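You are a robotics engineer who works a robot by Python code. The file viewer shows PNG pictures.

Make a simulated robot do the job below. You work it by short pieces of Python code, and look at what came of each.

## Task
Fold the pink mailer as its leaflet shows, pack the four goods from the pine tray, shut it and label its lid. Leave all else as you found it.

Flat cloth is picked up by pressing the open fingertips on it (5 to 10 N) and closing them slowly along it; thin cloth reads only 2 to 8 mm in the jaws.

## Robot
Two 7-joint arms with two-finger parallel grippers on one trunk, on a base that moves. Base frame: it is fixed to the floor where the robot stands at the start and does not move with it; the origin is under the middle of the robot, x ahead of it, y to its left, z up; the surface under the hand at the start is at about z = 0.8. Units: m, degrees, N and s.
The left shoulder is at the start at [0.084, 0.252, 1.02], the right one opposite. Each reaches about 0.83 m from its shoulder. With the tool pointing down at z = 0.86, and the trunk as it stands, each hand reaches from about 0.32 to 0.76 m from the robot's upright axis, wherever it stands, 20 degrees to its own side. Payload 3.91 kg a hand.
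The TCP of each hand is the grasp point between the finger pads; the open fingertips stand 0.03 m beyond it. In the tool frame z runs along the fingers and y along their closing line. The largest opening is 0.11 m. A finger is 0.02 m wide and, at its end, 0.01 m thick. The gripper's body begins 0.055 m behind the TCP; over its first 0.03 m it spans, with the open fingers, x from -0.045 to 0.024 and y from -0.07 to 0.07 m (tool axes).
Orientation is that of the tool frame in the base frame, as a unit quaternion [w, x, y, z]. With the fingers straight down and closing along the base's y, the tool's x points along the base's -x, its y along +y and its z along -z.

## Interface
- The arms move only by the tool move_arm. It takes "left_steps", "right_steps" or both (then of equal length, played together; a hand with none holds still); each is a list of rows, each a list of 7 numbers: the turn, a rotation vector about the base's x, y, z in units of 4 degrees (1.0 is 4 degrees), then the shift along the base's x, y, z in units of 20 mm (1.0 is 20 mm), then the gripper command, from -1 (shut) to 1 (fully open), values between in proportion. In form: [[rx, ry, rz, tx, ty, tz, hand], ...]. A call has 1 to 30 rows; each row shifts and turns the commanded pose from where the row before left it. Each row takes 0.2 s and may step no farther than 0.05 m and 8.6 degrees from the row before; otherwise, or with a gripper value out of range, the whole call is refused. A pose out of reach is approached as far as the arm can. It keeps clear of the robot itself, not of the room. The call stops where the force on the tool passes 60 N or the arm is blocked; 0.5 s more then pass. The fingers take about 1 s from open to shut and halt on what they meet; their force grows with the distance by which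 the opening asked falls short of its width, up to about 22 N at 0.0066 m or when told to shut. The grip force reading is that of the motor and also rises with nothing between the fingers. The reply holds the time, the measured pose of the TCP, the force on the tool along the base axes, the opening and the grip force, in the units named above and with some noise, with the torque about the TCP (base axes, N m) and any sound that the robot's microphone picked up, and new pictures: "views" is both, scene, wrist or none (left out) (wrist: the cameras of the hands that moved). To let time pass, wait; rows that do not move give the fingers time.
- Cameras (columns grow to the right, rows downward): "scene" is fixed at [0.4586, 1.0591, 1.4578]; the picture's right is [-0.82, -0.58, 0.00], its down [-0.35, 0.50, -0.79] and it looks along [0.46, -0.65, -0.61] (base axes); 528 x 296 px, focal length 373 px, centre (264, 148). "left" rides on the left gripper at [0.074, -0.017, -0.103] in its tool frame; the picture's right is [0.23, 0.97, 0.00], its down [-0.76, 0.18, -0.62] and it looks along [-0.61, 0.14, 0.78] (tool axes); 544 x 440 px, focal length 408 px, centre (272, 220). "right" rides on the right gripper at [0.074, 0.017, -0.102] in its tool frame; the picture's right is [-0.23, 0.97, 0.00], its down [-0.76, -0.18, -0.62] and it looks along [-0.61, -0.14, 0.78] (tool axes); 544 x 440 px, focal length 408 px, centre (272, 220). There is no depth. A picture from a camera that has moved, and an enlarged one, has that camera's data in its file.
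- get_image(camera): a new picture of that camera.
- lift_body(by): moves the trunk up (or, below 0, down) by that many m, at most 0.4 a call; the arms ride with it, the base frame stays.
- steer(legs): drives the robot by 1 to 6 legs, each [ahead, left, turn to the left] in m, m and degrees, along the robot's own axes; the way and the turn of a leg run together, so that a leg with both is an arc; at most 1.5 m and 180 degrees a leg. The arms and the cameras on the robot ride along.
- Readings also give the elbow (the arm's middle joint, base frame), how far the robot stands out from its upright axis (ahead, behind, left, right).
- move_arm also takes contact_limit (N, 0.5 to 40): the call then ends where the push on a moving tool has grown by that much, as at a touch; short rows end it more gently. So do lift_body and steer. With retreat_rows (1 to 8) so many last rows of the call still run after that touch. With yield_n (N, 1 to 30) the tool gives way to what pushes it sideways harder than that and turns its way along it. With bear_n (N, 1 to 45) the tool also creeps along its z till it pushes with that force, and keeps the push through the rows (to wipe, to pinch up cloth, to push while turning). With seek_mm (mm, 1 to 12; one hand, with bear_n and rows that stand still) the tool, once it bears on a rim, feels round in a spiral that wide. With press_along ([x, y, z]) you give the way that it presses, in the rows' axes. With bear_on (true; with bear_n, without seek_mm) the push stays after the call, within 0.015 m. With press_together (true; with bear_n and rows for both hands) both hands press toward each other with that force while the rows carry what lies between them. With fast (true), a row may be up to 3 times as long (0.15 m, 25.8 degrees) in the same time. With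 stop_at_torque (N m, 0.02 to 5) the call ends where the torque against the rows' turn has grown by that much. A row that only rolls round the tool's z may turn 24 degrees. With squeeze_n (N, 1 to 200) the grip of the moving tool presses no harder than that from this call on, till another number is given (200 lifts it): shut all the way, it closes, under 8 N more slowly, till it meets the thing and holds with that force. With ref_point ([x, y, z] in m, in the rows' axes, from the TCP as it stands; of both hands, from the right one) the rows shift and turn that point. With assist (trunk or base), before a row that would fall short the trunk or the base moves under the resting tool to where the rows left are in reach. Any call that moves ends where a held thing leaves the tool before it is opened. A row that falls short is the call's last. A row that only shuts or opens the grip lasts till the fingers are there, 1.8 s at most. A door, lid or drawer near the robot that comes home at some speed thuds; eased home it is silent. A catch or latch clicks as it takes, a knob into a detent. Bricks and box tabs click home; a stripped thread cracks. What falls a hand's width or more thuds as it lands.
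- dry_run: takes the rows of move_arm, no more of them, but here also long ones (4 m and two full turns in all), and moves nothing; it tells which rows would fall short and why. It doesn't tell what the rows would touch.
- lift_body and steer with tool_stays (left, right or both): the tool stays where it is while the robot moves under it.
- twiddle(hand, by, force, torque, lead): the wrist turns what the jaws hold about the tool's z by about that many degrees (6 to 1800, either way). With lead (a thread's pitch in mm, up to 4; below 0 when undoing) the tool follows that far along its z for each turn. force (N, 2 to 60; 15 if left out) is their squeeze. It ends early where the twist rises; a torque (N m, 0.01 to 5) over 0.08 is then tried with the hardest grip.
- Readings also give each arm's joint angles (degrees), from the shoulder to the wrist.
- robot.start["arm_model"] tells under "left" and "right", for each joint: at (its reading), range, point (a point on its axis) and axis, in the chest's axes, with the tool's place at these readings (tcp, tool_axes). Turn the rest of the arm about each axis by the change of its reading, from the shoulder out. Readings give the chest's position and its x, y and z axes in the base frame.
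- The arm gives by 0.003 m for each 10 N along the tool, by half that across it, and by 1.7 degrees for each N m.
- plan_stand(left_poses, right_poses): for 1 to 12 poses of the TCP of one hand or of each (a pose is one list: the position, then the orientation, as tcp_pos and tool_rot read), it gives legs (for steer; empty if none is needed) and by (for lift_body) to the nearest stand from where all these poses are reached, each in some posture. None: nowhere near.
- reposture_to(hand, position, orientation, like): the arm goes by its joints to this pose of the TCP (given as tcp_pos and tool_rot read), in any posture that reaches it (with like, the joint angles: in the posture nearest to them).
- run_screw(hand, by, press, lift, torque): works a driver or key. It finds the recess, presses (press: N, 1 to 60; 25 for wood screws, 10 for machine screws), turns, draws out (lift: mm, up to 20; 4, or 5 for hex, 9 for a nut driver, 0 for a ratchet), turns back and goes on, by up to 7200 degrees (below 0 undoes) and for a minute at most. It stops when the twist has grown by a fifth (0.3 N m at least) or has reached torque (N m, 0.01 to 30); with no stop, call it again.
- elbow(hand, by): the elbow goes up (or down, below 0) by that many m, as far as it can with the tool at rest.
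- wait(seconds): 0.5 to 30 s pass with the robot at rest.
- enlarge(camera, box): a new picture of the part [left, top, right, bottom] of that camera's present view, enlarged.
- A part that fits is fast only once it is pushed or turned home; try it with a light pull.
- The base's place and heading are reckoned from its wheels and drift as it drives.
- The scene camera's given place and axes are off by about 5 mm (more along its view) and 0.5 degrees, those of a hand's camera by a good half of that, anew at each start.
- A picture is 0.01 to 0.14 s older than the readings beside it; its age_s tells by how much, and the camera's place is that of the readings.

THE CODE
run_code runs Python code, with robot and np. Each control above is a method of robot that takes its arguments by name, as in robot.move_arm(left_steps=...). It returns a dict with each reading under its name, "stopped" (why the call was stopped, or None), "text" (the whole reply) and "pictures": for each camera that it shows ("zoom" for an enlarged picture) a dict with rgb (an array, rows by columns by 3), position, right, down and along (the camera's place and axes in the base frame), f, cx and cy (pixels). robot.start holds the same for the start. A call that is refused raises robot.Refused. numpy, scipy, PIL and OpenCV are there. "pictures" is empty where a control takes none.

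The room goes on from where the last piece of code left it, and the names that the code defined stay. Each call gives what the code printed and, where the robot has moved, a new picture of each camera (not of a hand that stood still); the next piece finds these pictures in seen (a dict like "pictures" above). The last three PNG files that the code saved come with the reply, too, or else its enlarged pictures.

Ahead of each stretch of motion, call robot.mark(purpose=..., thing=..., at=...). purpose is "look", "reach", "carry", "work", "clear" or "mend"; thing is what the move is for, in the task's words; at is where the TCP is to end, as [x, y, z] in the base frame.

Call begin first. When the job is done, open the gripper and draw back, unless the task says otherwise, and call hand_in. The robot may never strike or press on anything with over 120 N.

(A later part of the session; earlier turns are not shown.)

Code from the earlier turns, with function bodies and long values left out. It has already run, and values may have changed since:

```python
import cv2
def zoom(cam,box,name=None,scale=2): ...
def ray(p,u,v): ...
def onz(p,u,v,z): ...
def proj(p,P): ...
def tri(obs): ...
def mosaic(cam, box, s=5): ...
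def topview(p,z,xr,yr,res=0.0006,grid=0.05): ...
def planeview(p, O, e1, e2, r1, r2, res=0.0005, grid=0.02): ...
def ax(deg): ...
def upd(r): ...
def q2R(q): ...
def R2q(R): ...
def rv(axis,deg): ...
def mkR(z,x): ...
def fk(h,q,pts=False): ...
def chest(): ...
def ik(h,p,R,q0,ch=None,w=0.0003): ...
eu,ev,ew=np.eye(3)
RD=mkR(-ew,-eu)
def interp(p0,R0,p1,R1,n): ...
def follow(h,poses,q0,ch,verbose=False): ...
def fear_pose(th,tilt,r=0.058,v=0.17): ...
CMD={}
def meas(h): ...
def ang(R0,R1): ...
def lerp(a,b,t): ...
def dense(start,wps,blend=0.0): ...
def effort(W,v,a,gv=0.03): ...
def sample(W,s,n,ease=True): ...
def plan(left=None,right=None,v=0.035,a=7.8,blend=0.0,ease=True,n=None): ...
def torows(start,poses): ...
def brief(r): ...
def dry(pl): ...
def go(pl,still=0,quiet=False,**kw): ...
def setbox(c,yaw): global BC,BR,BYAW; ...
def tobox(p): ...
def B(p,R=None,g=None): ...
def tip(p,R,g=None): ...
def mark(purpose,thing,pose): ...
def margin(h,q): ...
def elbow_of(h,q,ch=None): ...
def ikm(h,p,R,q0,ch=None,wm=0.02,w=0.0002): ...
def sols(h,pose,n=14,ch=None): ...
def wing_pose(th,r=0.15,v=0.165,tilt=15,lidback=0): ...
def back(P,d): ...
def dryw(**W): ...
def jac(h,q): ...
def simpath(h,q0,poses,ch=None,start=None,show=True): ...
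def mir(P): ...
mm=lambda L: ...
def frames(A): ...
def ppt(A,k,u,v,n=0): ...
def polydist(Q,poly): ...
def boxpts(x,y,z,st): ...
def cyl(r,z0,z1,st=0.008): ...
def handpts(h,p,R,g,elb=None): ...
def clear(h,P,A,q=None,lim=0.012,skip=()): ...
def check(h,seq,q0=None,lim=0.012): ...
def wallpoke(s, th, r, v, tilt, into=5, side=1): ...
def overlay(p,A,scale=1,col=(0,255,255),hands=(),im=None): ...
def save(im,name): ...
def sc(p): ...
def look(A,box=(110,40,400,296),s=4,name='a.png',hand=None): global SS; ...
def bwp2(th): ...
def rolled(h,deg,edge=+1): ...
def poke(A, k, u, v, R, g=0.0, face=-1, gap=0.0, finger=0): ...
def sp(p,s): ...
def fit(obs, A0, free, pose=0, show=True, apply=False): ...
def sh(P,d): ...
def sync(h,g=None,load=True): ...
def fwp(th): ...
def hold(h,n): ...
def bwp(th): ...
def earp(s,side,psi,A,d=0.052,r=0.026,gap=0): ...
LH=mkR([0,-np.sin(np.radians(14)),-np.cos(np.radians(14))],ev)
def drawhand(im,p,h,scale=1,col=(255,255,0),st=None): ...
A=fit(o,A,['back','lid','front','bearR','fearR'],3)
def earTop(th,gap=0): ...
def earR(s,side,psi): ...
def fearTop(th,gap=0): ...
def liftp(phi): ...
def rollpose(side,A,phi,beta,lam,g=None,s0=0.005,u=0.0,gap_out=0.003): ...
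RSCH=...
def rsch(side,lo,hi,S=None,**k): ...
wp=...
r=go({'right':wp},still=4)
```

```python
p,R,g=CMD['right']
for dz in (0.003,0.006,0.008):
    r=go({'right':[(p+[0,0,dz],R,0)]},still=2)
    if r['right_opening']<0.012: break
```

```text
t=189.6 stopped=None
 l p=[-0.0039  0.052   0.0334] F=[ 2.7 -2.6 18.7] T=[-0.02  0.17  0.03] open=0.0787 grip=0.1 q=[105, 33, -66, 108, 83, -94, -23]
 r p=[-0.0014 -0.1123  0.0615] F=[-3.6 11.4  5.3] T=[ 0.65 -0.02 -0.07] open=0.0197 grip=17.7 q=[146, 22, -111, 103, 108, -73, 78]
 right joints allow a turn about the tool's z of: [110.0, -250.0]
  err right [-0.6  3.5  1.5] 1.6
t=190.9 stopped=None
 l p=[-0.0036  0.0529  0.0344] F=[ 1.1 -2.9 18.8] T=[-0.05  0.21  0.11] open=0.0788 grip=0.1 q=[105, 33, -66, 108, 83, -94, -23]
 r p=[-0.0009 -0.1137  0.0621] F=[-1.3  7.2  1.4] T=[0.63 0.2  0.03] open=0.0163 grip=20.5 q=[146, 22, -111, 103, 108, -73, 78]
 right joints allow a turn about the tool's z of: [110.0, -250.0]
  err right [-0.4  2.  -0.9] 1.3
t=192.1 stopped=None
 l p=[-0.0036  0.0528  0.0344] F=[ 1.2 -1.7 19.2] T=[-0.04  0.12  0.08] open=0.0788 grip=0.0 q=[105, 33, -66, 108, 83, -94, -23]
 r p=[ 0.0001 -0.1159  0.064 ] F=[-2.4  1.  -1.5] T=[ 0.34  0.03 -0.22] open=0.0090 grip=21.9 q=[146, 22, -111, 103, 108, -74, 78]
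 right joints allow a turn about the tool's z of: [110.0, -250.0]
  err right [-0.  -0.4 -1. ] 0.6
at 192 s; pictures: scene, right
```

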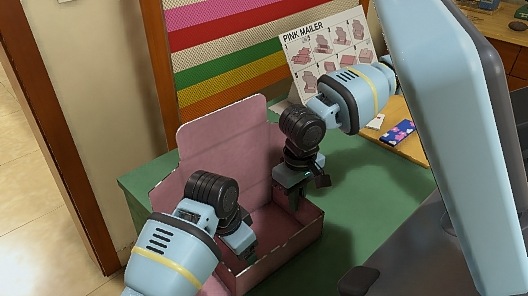

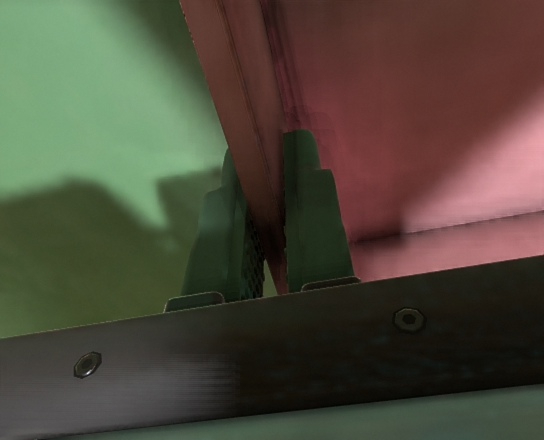

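```python
def bright(rgb,g=0.55):
    return (255*(rgb/255.0)**g).astype(np.uint8)
def zb(cam,box,name,g=0.55,scale=2):
    z=zoom(cam,box);im=cv2.resize(bright(z['rgb'],g),None,fx=scale,fy=scale,interpolation=cv2.INTER_CUBIC);save(im,name);return sp(z,scale)
zb('scene',[255,165,335,240],'a.png');zb('right',[150,0,400,200],'b.png');print(r['text'][-600:])
```

```text
, 0.992, 0.001]
right_force: [-2.1, 1.6, -1.5]
right_mean force: [-0.3, 3.25, -1.2]
right_torque: [0.34, -0.05, -0.22]
right_opening: 0.009
right_grip_force: 21.9
right_joint angles: [146.2, 21.9, -110.9, 102.9, 107.9, -74.2, 77.8]
right_elbow: [0.5808, 0.2746, 1.1306]
right joints allow a turn about the tool's z of: [110.0, -250.0]
trunk travel left (down, up): [-0.283, 0.231]
robot x, y, heading: [0.2776, 0.6913, -11.0]
stands out: [0.55, 0.319, 0.485, 0.418]
chest position: [0.3387, 0.6783, 1.0339]
chest axes: [[0.8088, -0.1594, -0.5661], [0.1936, 0.9811, 0.0004], [0.5553, -0.1099, 0.8244]]
at 192 s; pictures: a.png, b.png
```

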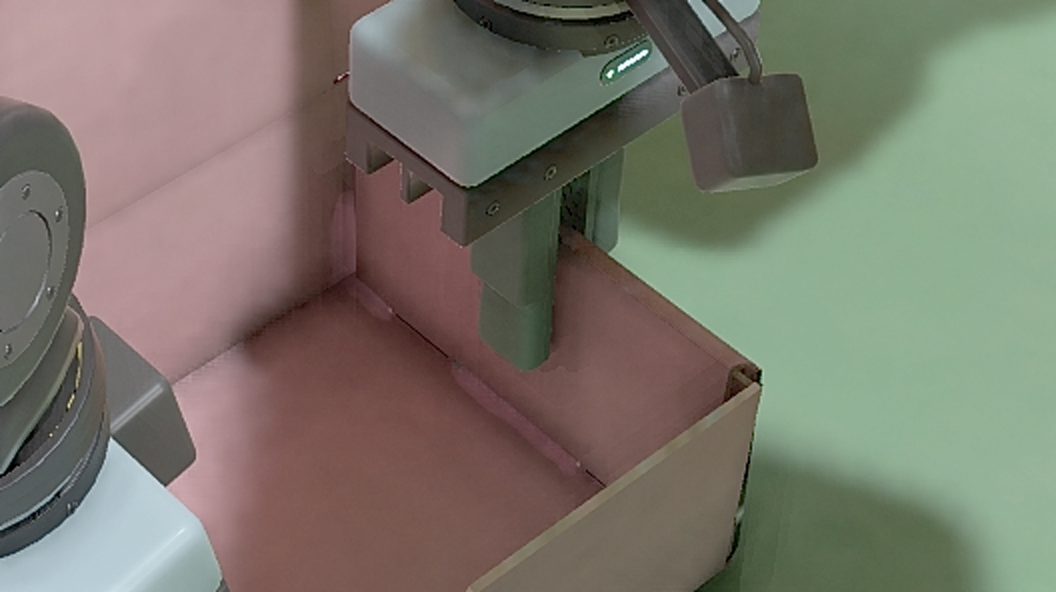

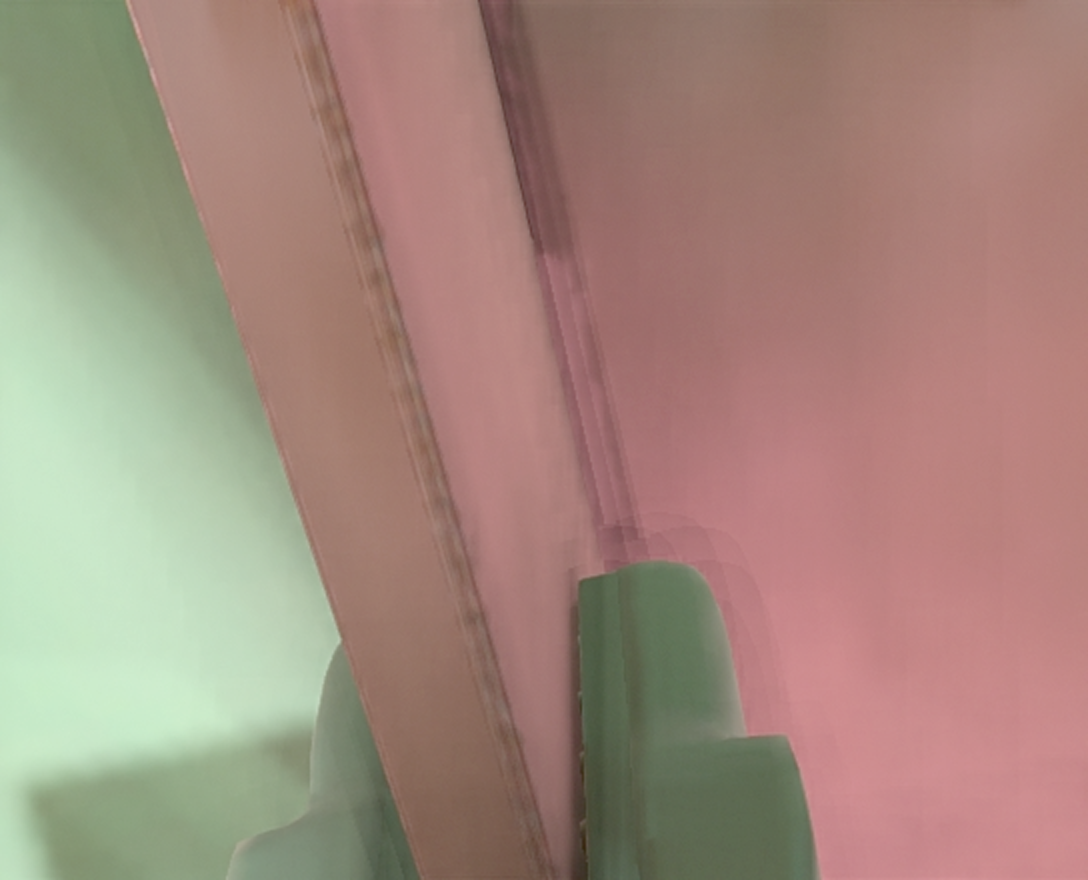

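```python
def brief(r):
    s='t=%.1f stopped=%s'%(r['clock'],r['stopped'])
    for h in('left','right'):
        F=r.get(h+'_mean force',r[h+'_force'])
        s+='\n %s p=%s F=%s T=%s open=%.4f grip=%.1f q=%s'%(h[0],np.round(tobox(r[h+'_tcp_pos']),4),np.round(BR.T@np.array(F),1),np.round(BR.T@np.array(r[h+'_torque']),2),r[h+'_opening'],r[h+'_grip_force'],np.round(r[h+'_joint angles']).astype(int).tolist())
    known=('clock','left_','right_','trunk travel','robot x','stands out','chest','left joints','right joints','stopped in')
    ex=[l for l in r['text'].split('\n') if not l.startswith(known)]
    print(s+('\n  >> '+' | '.join(ex) if ex else ''))
p,R,g=CMD['right']
r=go({'right':[(p-[0,0,d],R,0) for d in(0,0.002,0.004,0.006,0.008,0.010)]},still=3,squeeze_n=10)
zb('scene',[255,165,335,240],'a.png');zb('right',[150,0,400,200],'b.png');
```

```text
t=194.3 stopped=None
 l p=[-0.0036  0.0528  0.0344] F=[ 2.9 -1.  20.7] T=[-0.01  0.2   0.03] open=0.0788 grip=0.0 q=[105, 33, -66, 108, 83, -94, -23]
 r p=[ 0.0005 -0.1161  0.0605] F=[-2.  -3.6 15.3] T=[-0.07  0.02 -0.03] open=0.0094 grip=10.8 q=[146, 22, -111, 103, 107, -74, 78]
  >> heard: click, click
  err right [ 0.3 -0.7  5.5] 0.6
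at 194 s; pictures: scene, a.png, b.png
```

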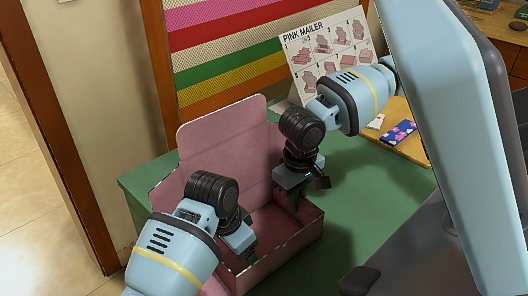

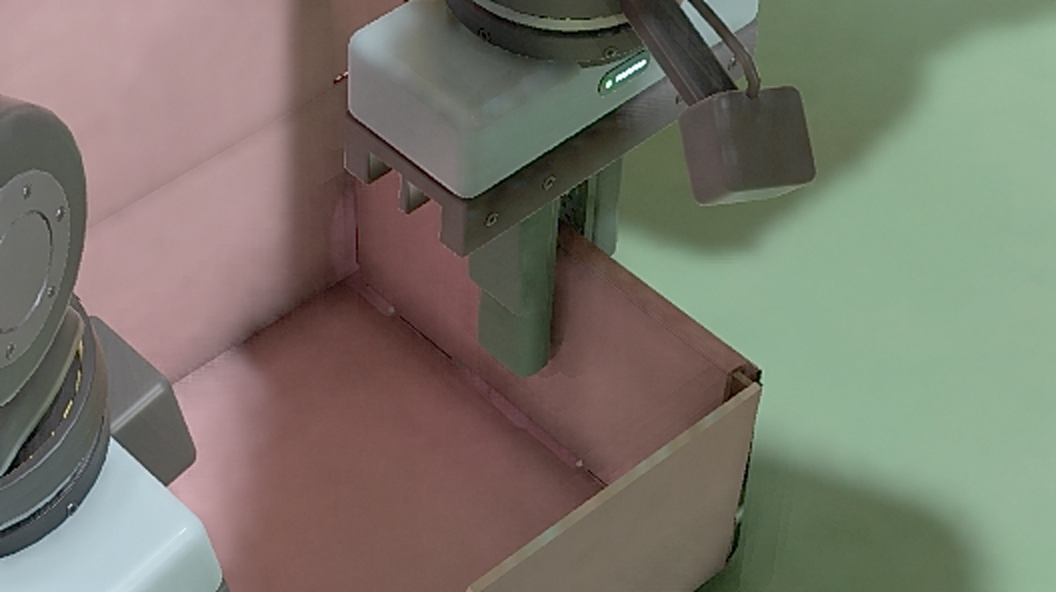

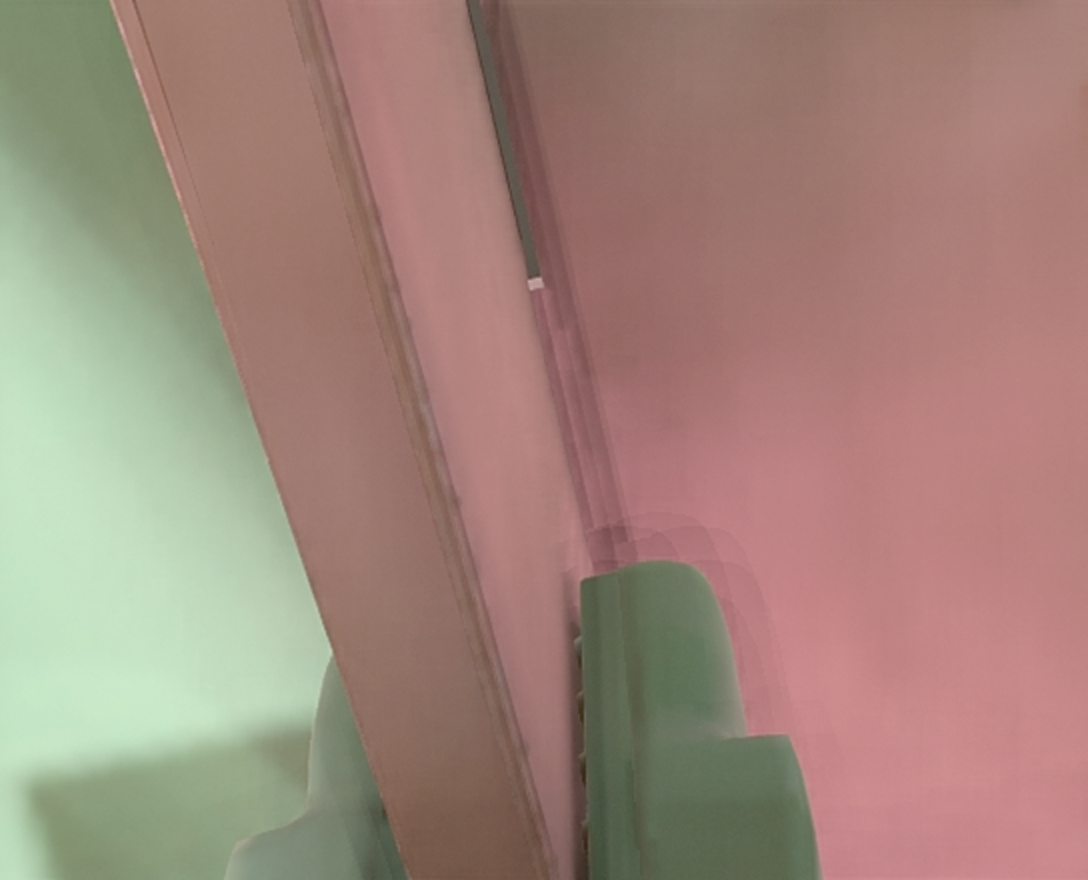

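```python
A.update(sideR=90,spineR=90,innerR=90,bearR=90,fearR=90)
LSCH=[(-7,0,48,0),(0,3,48,0),(10,10,48,0),(22,18,48,0),(35,24,47,0),(47,28,46,0),(58,30,44,0.008),(70,32,41,0.022),(80,34,36,0.038),(89,38,30,0.055),(89,50,21,0.068),(89,62,13,0.073),(89.5,75,7,0.071),(90,88,3,0.068),(90,100,0,None),(90,115,0,None),(90,130,0,None),(90,145,0,None),(90,156,0,None)]
Ls=rsch(1,0,99,LSCH,s0=0.013)
p,R=meas('left');Rb=BR.T@R;RL0=rv(eu,-48)@RD
lseq=[tip([-0.004,0.052,0.05],LH,0.07),tip([-0.004,0.072,0.108],LH,0.04),tip([-0.004,0.17,0.11],lerp((p,Rb,0),(p,RL0,0),0.35)[1],0),tip([0,0.30,0.04],lerp((p,Rb,0),(p,RL0,0),0.9)[1],0),tip([0,0.305,-0.012],RL0,0),Ls[0][0]]
sync('left')
check('left',[(P,A) for P in lseq]+Ls)
pl=plan(left=lseq,blend=0.025,v=0.03);dry(pl)
dryw(left=lseq+[x[0] for x in Ls[1:]])
```

```text
[-0.004  0.059  0.079] [109, 33, -63, 108, 88, -98, -21]  
[-0.004  0.079  0.137] [114, 34, -59, 106, 94, -103, -22]  
[-0.001  0.183  0.137] [109, 49, -53, 100, 107, -102, -9]  
[0.001 0.321 0.061] [92, 67, -51, 86, 122, -90, 5]  
[-0.     0.327  0.008] [86, 68, -52, 84, 124, -83, 6]  
[ 0.     0.295 -0.015] [84, 66, -53, 88, 122, -78, 8]  f-/innerL 3
[ 0.     0.295 -0.015] [84, 66, -53, 88, 122, -78, 8]  f+/innerL 9, f-/innerL -0
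[-0.     0.296  0.008] [86, 67, -53, 89, 123, -80, 10]  f+/innerL 10, f-/innerL -0
[-0.     0.291  0.045] [89, 67, -51, 91, 123, -82, 15]  f+/innerL 10, f-/innerL -0
[-0.     0.273  0.085] [93, 67, -50, 94, 124, -83, 21]  f+/innerL 10, f-/innerL 0
[-0.     0.248  0.116] [97, 65, -50, 97, 122, -84, 29]  f+/innerL 10, f-/innerL 0
[-0.     0.22   0.137] [101, 62, -50, 100, 121, -84, 35]  f+/innerL 9, f-/innerL 0
[0.    0.196 0.147] [104, 59, -51, 102, 118, -84, 40]  f-/innerL -0
[0.    0.169 0.15 ] [106, 56, -53, 104, 115, -84, 46]  f-/innerL -0
[-0.     0.148  0.148] [109, 53, -56, 106, 111, -86, 51]  f-/innerL -0
[0.    0.129 0.142] [112, 49, -59, 107, 106, -89, 56]  f-/innerL -0
[-0.     0.123  0.138] [116, 45, -63, 106, 102, -94, 60]  f-/innerL -0
[-0.     0.115  0.134] [119, 41, -66, 106, 98, -99, 63]  f-/innerL 0
[0.    0.105 0.126] [121, 38, -69, 106, 96, -102, 66]  f-/innerL -0
[0.    0.098 0.115] [121, 35, -72, 105, 93, -104, 68]  f+/sideL 11, f+/spineL 11, f-/innerL -0
[-0.     0.093  0.105] [122, 33, -74, 105, 92, -105, 69]  f+/bearL 8, f+/sideL 3, f+/spineL 3, f+/innerL 8, f-/innerL -0
[-0.     0.094  0.091] [120, 34, -74, 106, 90, -104, 69]  f+/bearL 1, f+/fearL 11, f+/sideL 3, f+/spineL 3, f+/innerL 9, f-/innerL -0
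[0.    0.097 0.079] [119, 35, -75, 106, 89, -103, 68]  f+/bearL 1, f+/fearL 11, f+/sideL 3, f+/spineL 3, f+/innerL 9, f-/innerL -0
[0.    0.102 0.069] [118, 36, -76, 107, 88, -102, 68]  f+/bearL 1, f+/fearL 11, f+/sideL 3, f+/spineL 3, f+/innerL 9, f-/innerL -0
[-0.     0.106  0.063] [118, 36, -76, 107, 88, -101, 67]  f+/bearL 1, f+/fearL 11, f+/sideL 3, f+/spineL 3, f+/innerL 9, f-/innerL -0
dry 19 rows (every 1): every row is in reach
every row is in reach
at 194 s; pictures: scene
```

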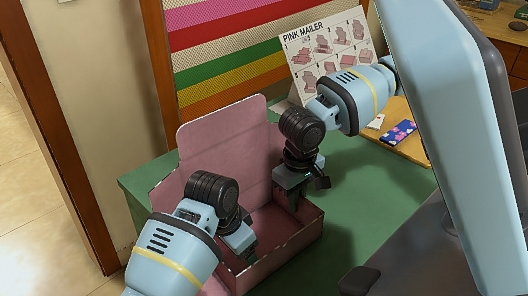

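```python
import inspect
print(A)
print(BC,BYAW)
print({k:(np.round(tobox(v[0]),4) if True else 0, v[2]) for k,v in CMD.items()})
print(LSCH)
```

```text
{'back': 86, 'front': 88.5, 'fearR': 90, 'fearL': 94.0, 'sideL': -1.9, 'lid': 0, 'bearL': 85.6, 'bearR': 90, 'wingL': 2.7, 'wingR': 2.9, 'sideR': 90, 'spineR': 90, 'innerR': 90}
[0.7672 0.643  0.8013] -13.938588744050797
{'left': (array([-0.0042,  0.0522,  0.0285]), np.float64(0.08)), 'right': (array([-0.    , -0.1155,  0.055 ]), 0)}
[(-7, 0, 48, 0), (0, 3, 48, 0), (10, 10, 48, 0), (22, 18, 48, 0), (35, 24, 47, 0), (47, 28, 46, 0), (58, 30, 44, 0.008), (70, 32, 41, 0.022), (80, 34, 36, 0.038), (89, 38, 30, 0.055), (89, 50, 21, 0.068), (89, 62, 13, 0.073), (89.5, 75, 7, 0.071), (90, 88, 3, 0.068), (90, 100, 0, None), (90, 115, 0, None), (90, 130, 0, None), (90, 145, 0, None), (90, 156, 0, None)]
at 194 s; pictures: none, as the robot has not moved
```

```python
look(A,hand=['left','right'])
for P,AA in lseq: print(np.round(tobox(P[0]),4),np.round(BR.T@P[1][:,2],2),np.round(BR.T@P[1][:,1],2),P[2])
print({h:len(v) for h,v in pl.items()})
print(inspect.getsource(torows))
```

```text
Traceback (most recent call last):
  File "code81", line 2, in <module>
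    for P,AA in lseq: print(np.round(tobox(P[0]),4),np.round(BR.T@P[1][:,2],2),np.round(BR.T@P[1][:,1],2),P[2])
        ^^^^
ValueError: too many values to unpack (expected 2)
at 194 s; pictures: a.png, b.png, c.png
```

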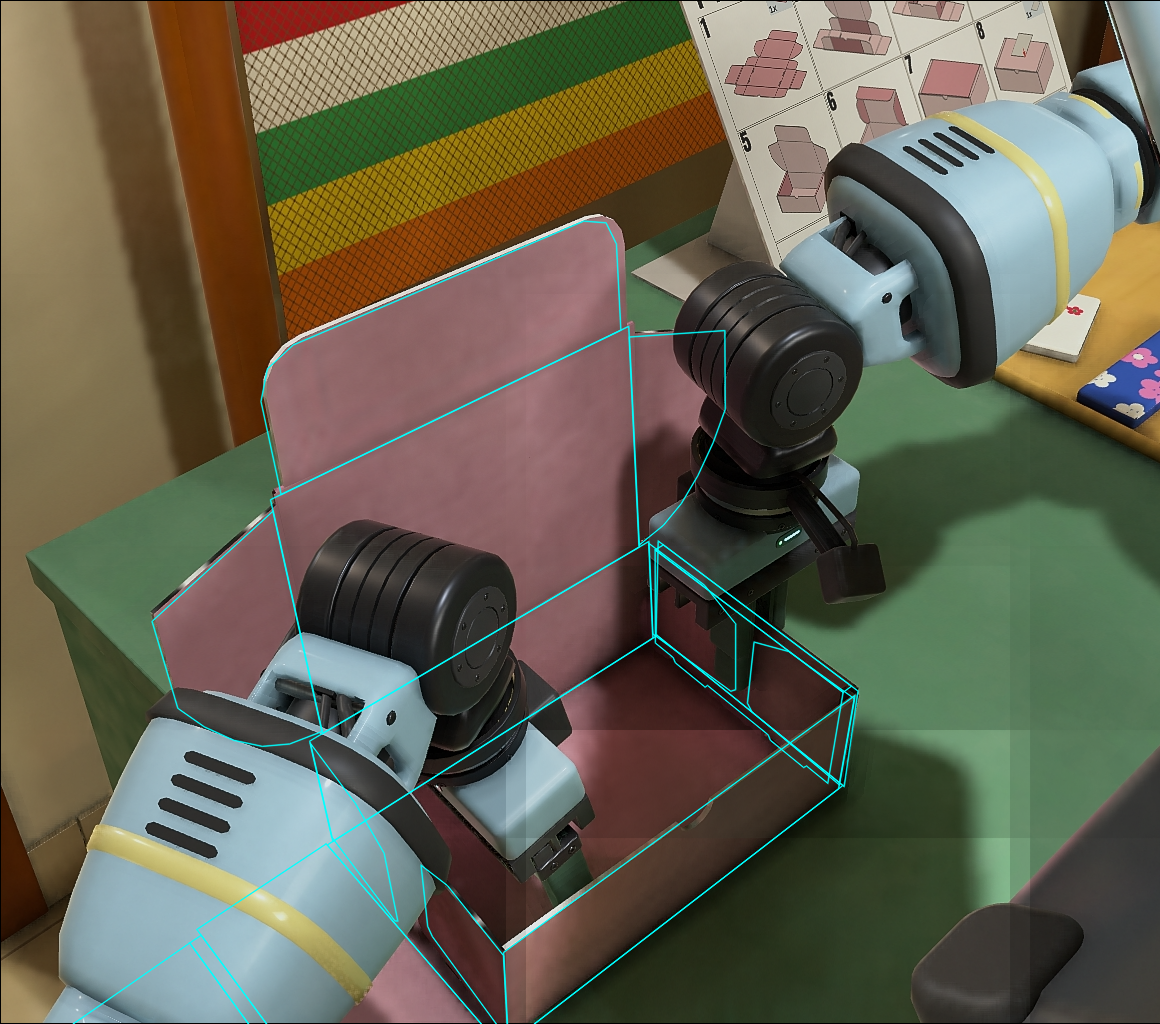

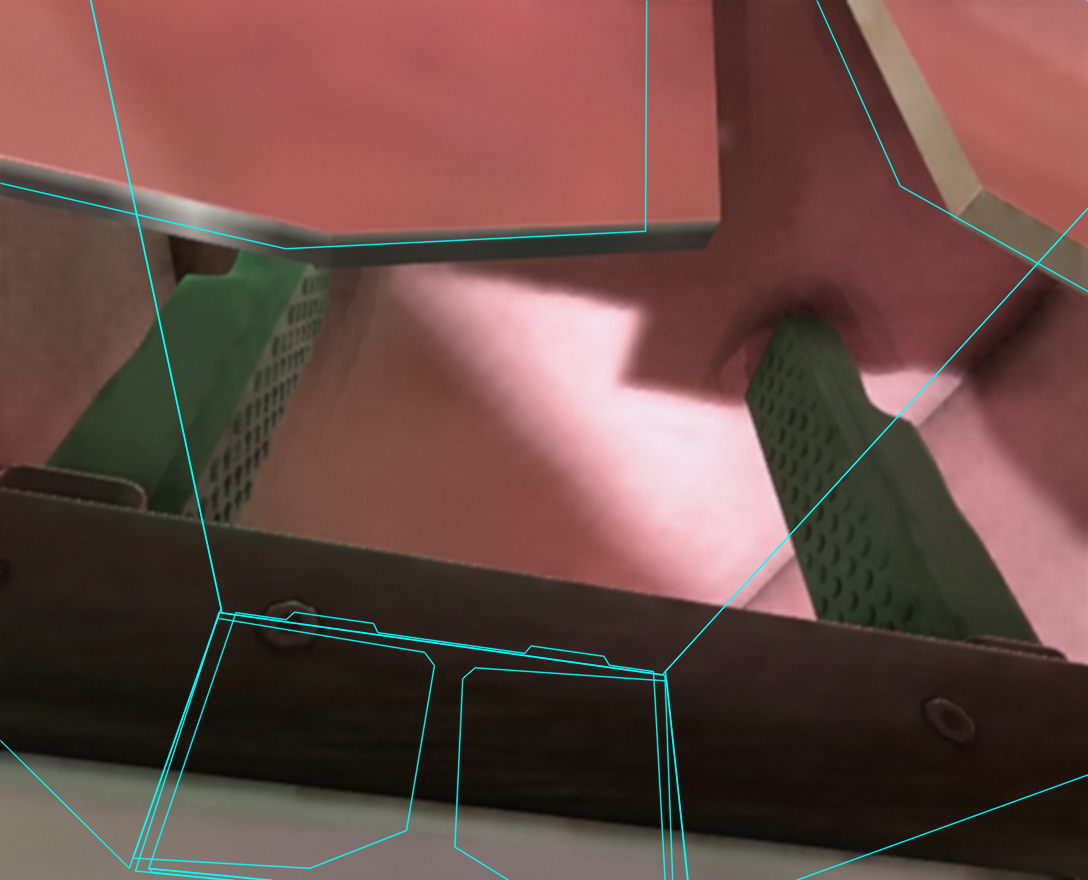

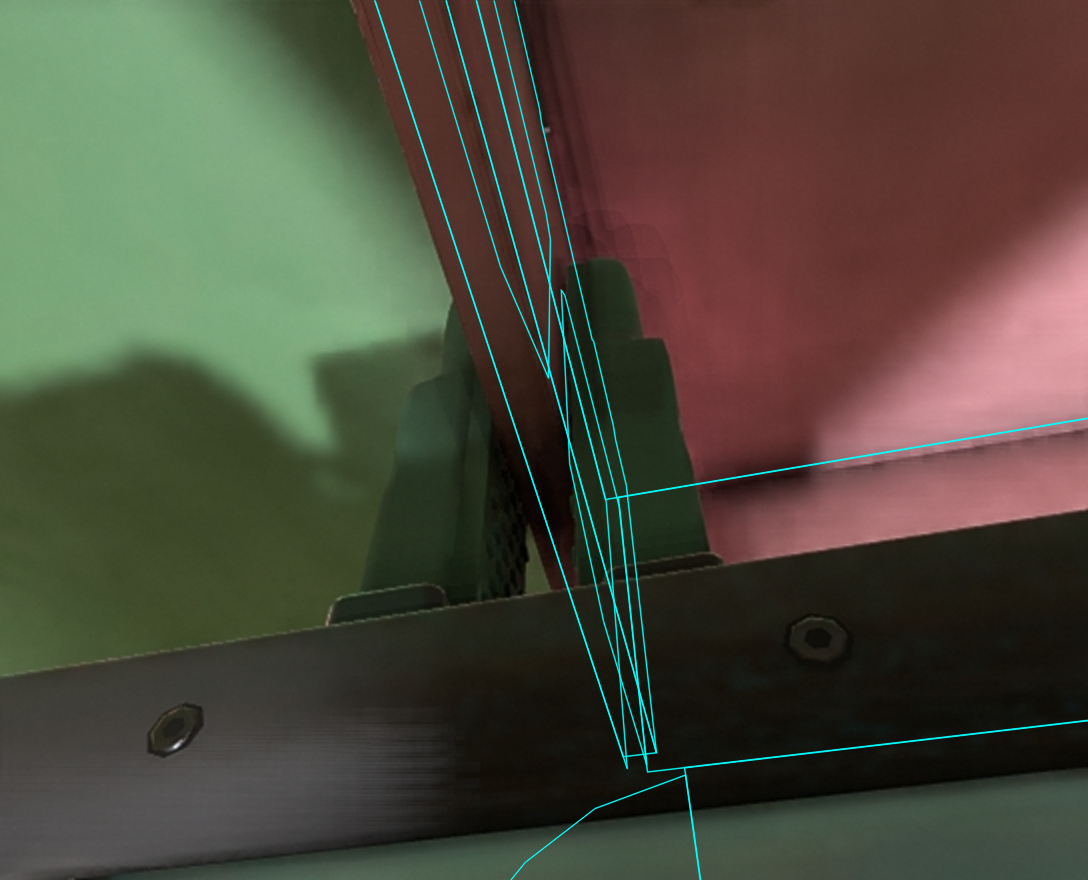

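```python
for P in lseq: print(np.round(tobox(P[0]),4),np.round(BR.T@P[1][:,2],2),np.round(BR.T@P[1][:,1],2),P[2])
print({h:len(v) for h,v in pl.items()})
for P in pl['left']: print(np.round(tobox(P[0]),4),np.round(BR.T@P[1][:,2],2),np.round(BR.T@P[1][:,1],2),round(P[2],3))
Ls=rsch(1,0,99,LSCH,s0=0.013)
for P,AA in Ls: print(np.round(tobox(P[0]),4),np.round(BR.T@P[1][:,2],2),round(P[2],3),AA['sideL'],AA['innerL'])
```

```text
[-0.004   0.0593  0.0791] [-0.   -0.24 -0.97] [ 1. -0.  0.] 0.07
[-0.004   0.0793  0.1371] [-0.   -0.24 -0.97] [ 1. -0.  0.] 0.04
[-0.0007  0.1828  0.1369] [-0.11 -0.43 -0.9 ] [ 0.85  0.43 -0.31] 0
[0.0013 0.3212 0.0611] [-0.04 -0.71 -0.7 ] [ 0.15  0.69 -0.71] 0
[-0.      0.3273  0.0081] [-0.   -0.74 -0.67] [ 0.    0.67 -0.74] 0
[ 0.      0.295  -0.0154] [-0.   -0.74 -0.67] [ 0.    0.67 -0.74] 0
{'left': 19}
[-0.0041  0.054   0.0415] [ 0.   -0.24 -0.97] [ 1. -0.  0.] 0.077
[-0.0041  0.0578  0.0661] [ 0.   -0.24 -0.97] [ 1. -0.  0.] 0.072
[-0.004   0.0647  0.0945] [ 0.   -0.24 -0.97] [ 1. -0.  0.] 0.062
[-0.004   0.0751  0.1218] [-0.   -0.24 -0.97] [ 1.    0.01 -0.  ] 0.047
[-0.0034  0.0981  0.1366] [-0.03 -0.27 -0.96] [ 0.99  0.09 -0.05] 0.033
[-0.0026  0.122   0.137 ] [-0.06 -0.31 -0.95] [ 0.97  0.19 -0.12] 0.023
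[-0.0019  0.1458  0.137 ] [-0.08 -0.36 -0.93] [ 0.94  0.29 -0.19] 0.014
[-0.0012  0.1693  0.1362] [-0.1  -0.4  -0.91] [ 0.89  0.38 -0.27] 0.006
[-0.0006  0.1913  0.131 ] [-0.11 -0.45 -0.89] [ 0.82  0.46 -0.34] 0.001
[-0.0003  0.2119  0.121 ] [-0.12 -0.49 -0.86] [ 0.74  0.53 -0.41] 0.0
[-0.     0.232  0.11 ] [-0.12 -0.54 -0.83] [ 0.65  0.59 -0.48] 0.0
[0.0003 0.2522 0.099 ] [-0.11 -0.58 -0.81] [ 0.55  0.64 -0.54] 0.0
[0.0006 0.2723 0.0879] [-0.1  -0.62 -0.78] [ 0.44  0.67 -0.6 ] 0.0
[0.0009 0.2925 0.0769] [-0.08 -0.66 -0.75] [ 0.32  0.69 -0.65] 0.0
[0.0011 0.3117 0.0638] [-0.06 -0.69 -0.72] [ 0.2   0.7  -0.69] 0.0
[0.0007 0.3235 0.0392] [-0.03 -0.72 -0.69] [ 0.09  0.69 -0.72] 0.0
[0.0001 0.3221 0.0104] [-0.   -0.74 -0.67] [ 0.02  0.67 -0.74] 0.0
[ 0.      0.3056 -0.0076] [-0.   -0.74 -0.67] [-0.    0.67 -0.74] 0.0
[ 0.      0.295  -0.0154] [-0.   -0.74 -0.67] [-0.    0.67 -0.74] 0.0
[ 0.      0.295  -0.0154] [-0.   -0.74 -0.67] 0 -7 0.0
[-0.      0.2963  0.008 ] [-0.   -0.74 -0.67] 0 0 1.5
[-0.      0.2909  0.0447] [-0.   -0.74 -0.67] 0 10 5.0
[-0.      0.2732  0.0847] [-0.   -0.74 -0.67] 0 22 9.0
[-0.      0.248   0.1159] [ 0.   -0.73 -0.68] 0 35 12.0
[-0.      0.2202  0.1366] [-0.   -0.72 -0.69] 0 47 14.0
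[0.     0.1958 0.1468] [-0.   -0.69 -0.72] 0.008 58 15.0
[0.     0.1694 0.1502] [-0.   -0.66 -0.75] 0.022 70 16.0
[-0.      0.1483  0.1483] [-0.   -0.59 -0.81] 0.038 80 17.0
[0.     0.1292 0.1423] [ 0.   -0.5  -0.87] 0.055 89 19.0
[-0.      0.1232  0.1385] [ 0.   -0.36 -0.93] 0.068 89 25.0
[-0.      0.1152  0.1343] [ 0.   -0.22 -0.97] 0.073 89 31.0
[0.     0.1047 0.1259] [-0.   -0.12 -0.99] 0.071 89.5 37.5
[0.     0.0976 0.1147] [-0.   -0.05 -1.  ] 0.068 90 44.0
[-0.      0.0925  0.1051] [ 0.  0. -1.] 0.061 90 50.0
[-0.      0.0941  0.0914] [ 0.  0. -1.] 0.058 90 57.5
[0.     0.0974 0.079 ] [ 0.  0. -1.] 0.051 90 65.0
[0.     0.1021 0.0687] [ 0.  0. -1.] 0.042 90 72.5
[-0.      0.1063  0.063 ] [ 0.  0. -1.] 0.033 90 78.0
at 194 s; pictures: none, as the robot has not moved
```

```python
mark('reach','left side flap of the mailer',pl['left'][-1])
r=go(pl)
look(A,box=(110,100,400,296),hand=['left'])
```

```text
t=199.0 stopped=None
 l p=[-0.0013  0.295  -0.0207] F=[ 0.3  0.5 -0.2] T=[0.01 0.01 0.01] open=0.0001 grip=17.0 q=[87, 67, -60, 88, 125, -76, 6]
 r p=[-0.0002 -0.1165  0.0618] F=[-3.1 -4.7 13.8] T=[-0.04  0.01 -0.02] open=0.0095 grip=10.2 q=[146, 22, -111, 103, 107, -74, 78]
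  err left [-1.3  0.4 -5.3] 0.6
at 199 s; pictures: scene, left, a.png, b.png
```

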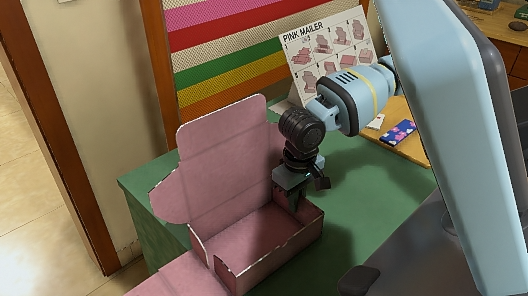

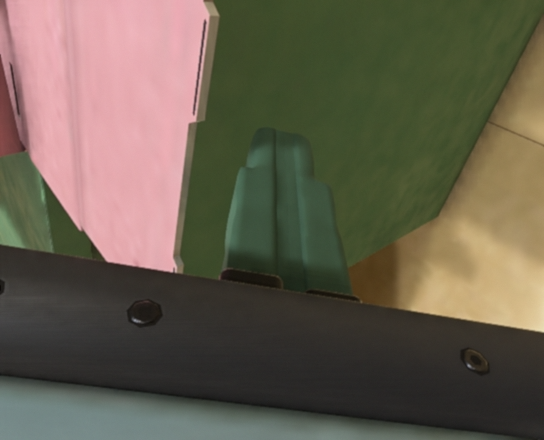

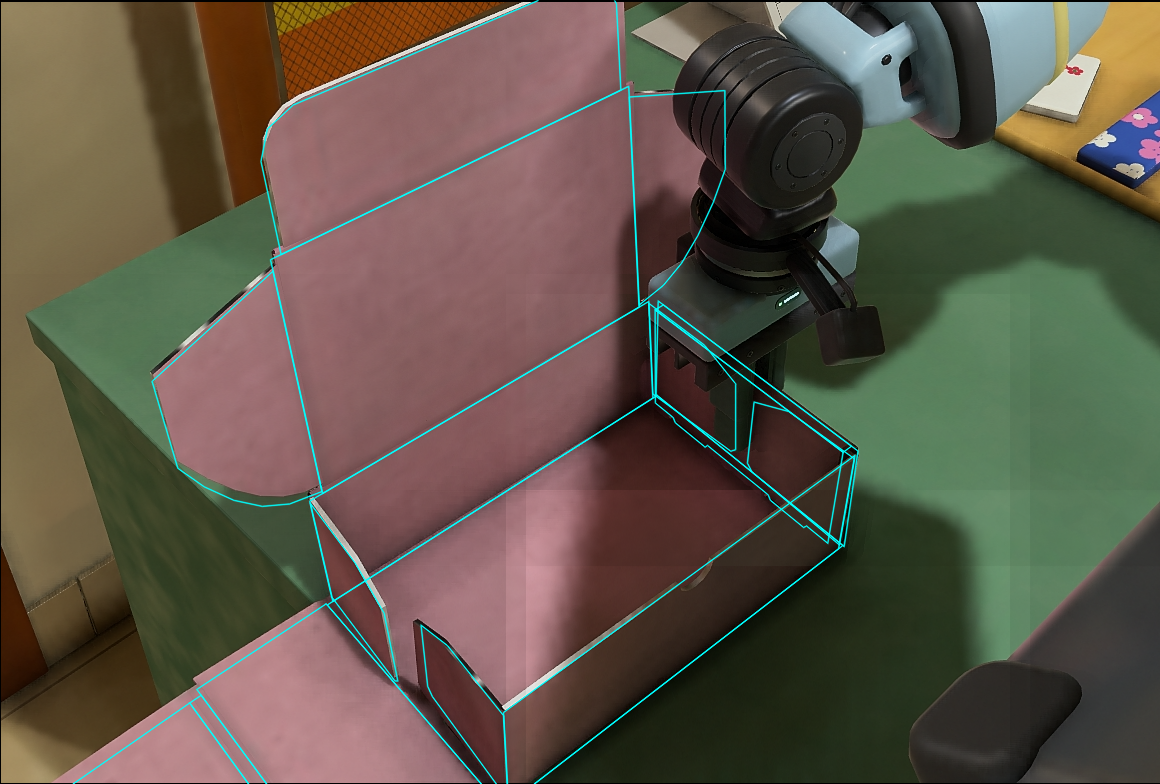

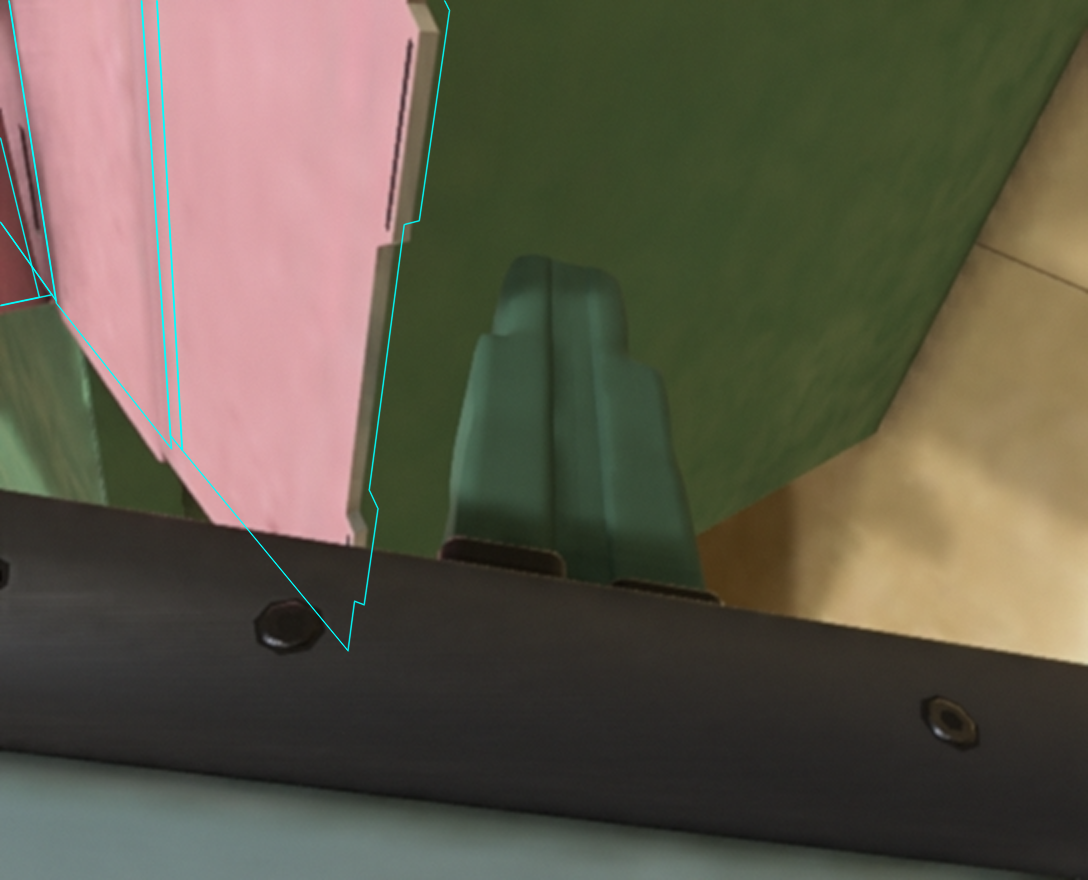

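```python
sync('left')
pl=plan(left=[x[0] for x in Ls[1:10]],v=0.015,a=4)
n=len(pl['left']);print(n)
pl['right']=[CMD['right']]*n
mark('work','left side wall of the mailer',pl['left'][-1])
r=go(pl,squeeze_n=200)
look(Ls[9][1],box=(110,100,400,296),hand=['left'])
```

```text
21
t=203.5 stopped=None
 l p=[0.0014 0.1312 0.1434] F=[0.2 2.  0.4] T=[-0.04  0.    0.02] open=0.0550 grip=0.1 q=[116, 50, -63, 107, 108, -86, 55]
 r p=[ 0.0001 -0.1163  0.0617] F=[-2.7 -3.5 14.1] T=[-0.15 -0.15 -0.01] open=0.0090 grip=22.1 q=[146, 22, -111, 103, 107, -74, 78]
  err left [1.8 1.6 1.1] 0.5
  err right [-0.1 -0.8  6.7] 0.5
at 204 s; pictures: scene, left, a.png, b.png
```

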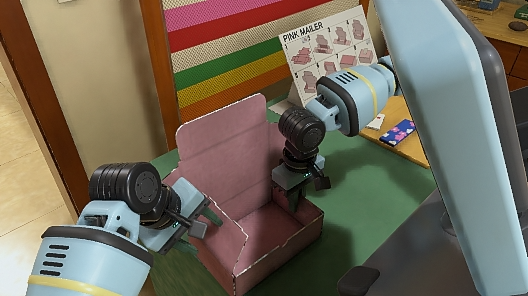

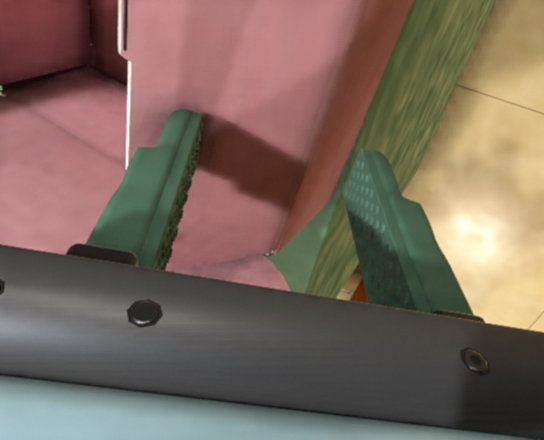

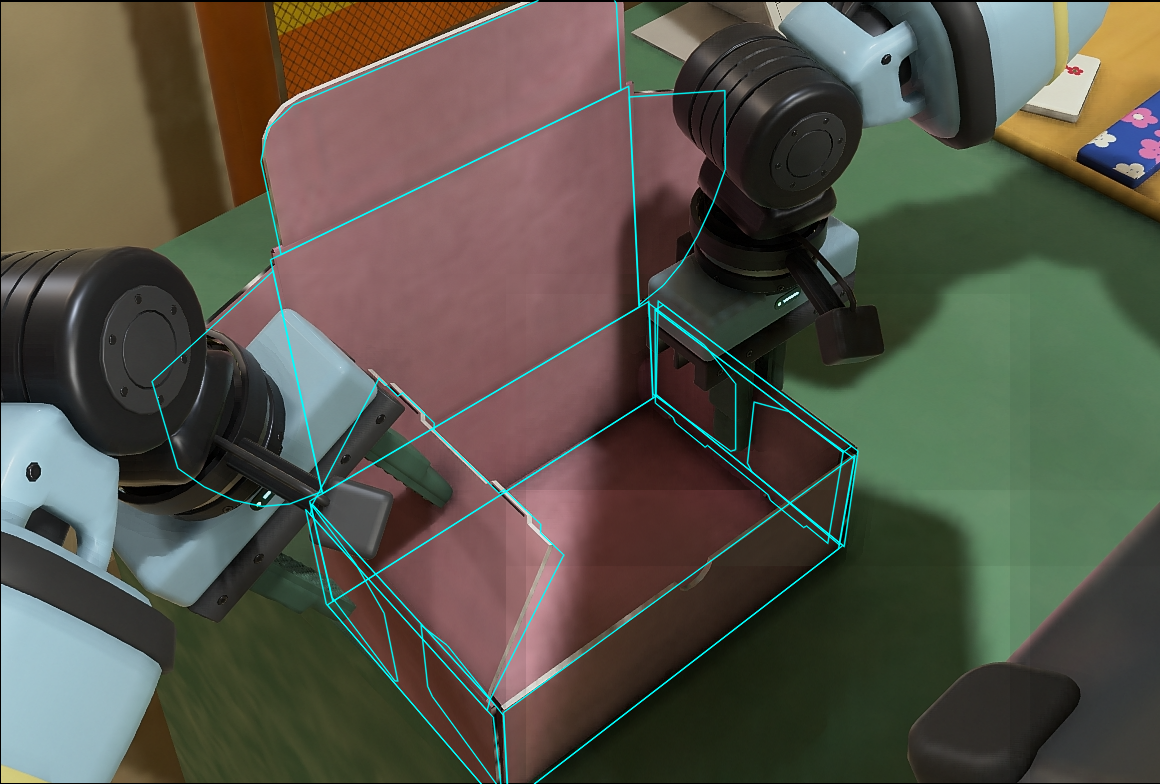

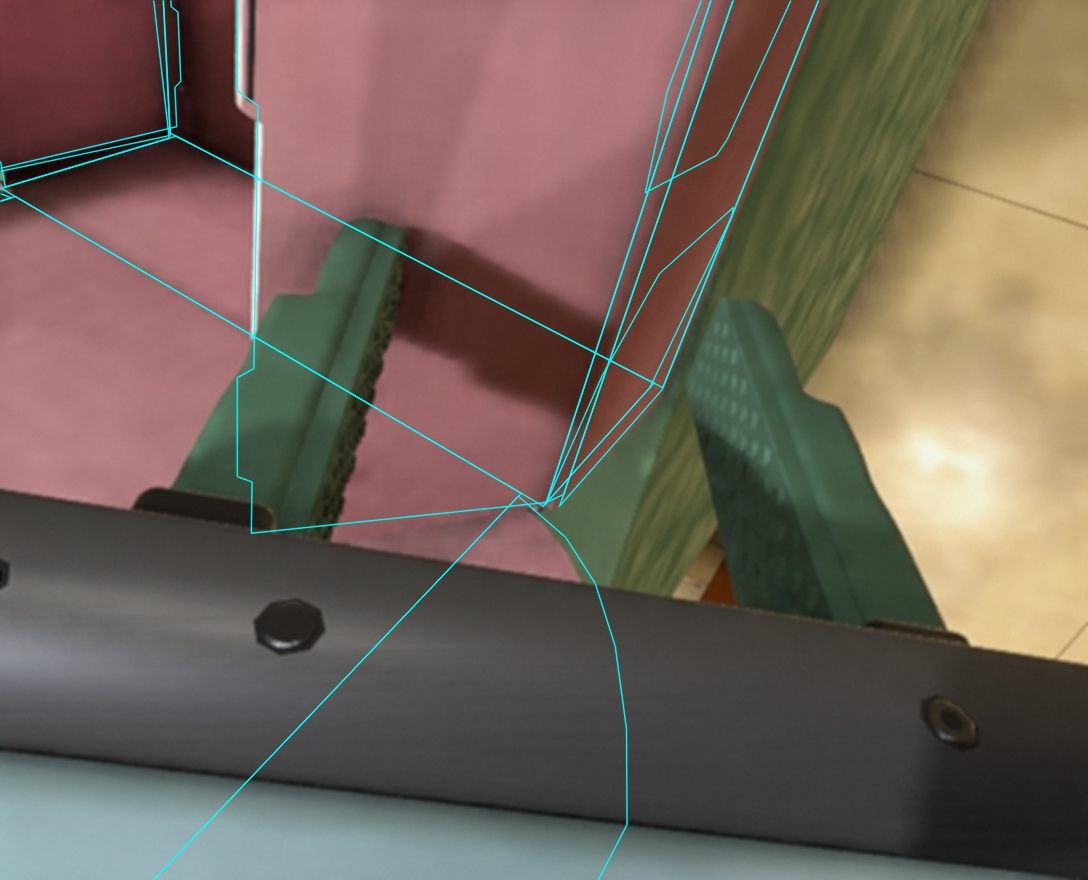

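```python
sync('left')
pl=plan(left=[x[0] for x in Ls[10:16]],v=0.009,a=4)
n=len(pl['left']);print(n)
mark('work','left inner wall of the mailer',pl['left'][-1])
r=go(pl)
look(Ls[15][1],box=(110,100,400,296),hand=['left'])
```

```text
12
t=206.5 stopped=None
 l p=[-0.0006  0.0919  0.0901] F=[ 1.6 -1.2  1.2] T=[-0.07 -0.03  0.02] open=0.0581 grip=0.8 q=[124, 34, -78, 106, 92, -101, 69]
 r p=[ 0.0002 -0.1162  0.0617] F=[-2.5 -1.9 14.9] T=[-0.11  0.2   0.04] open=0.0090 grip=22.0 q=[146, 22, -111, 103, 107, -74, 78]
  err left [-1.1 -2.  -1.3] 0.2
at 207 s; pictures: scene, left, a.png, b.png
```

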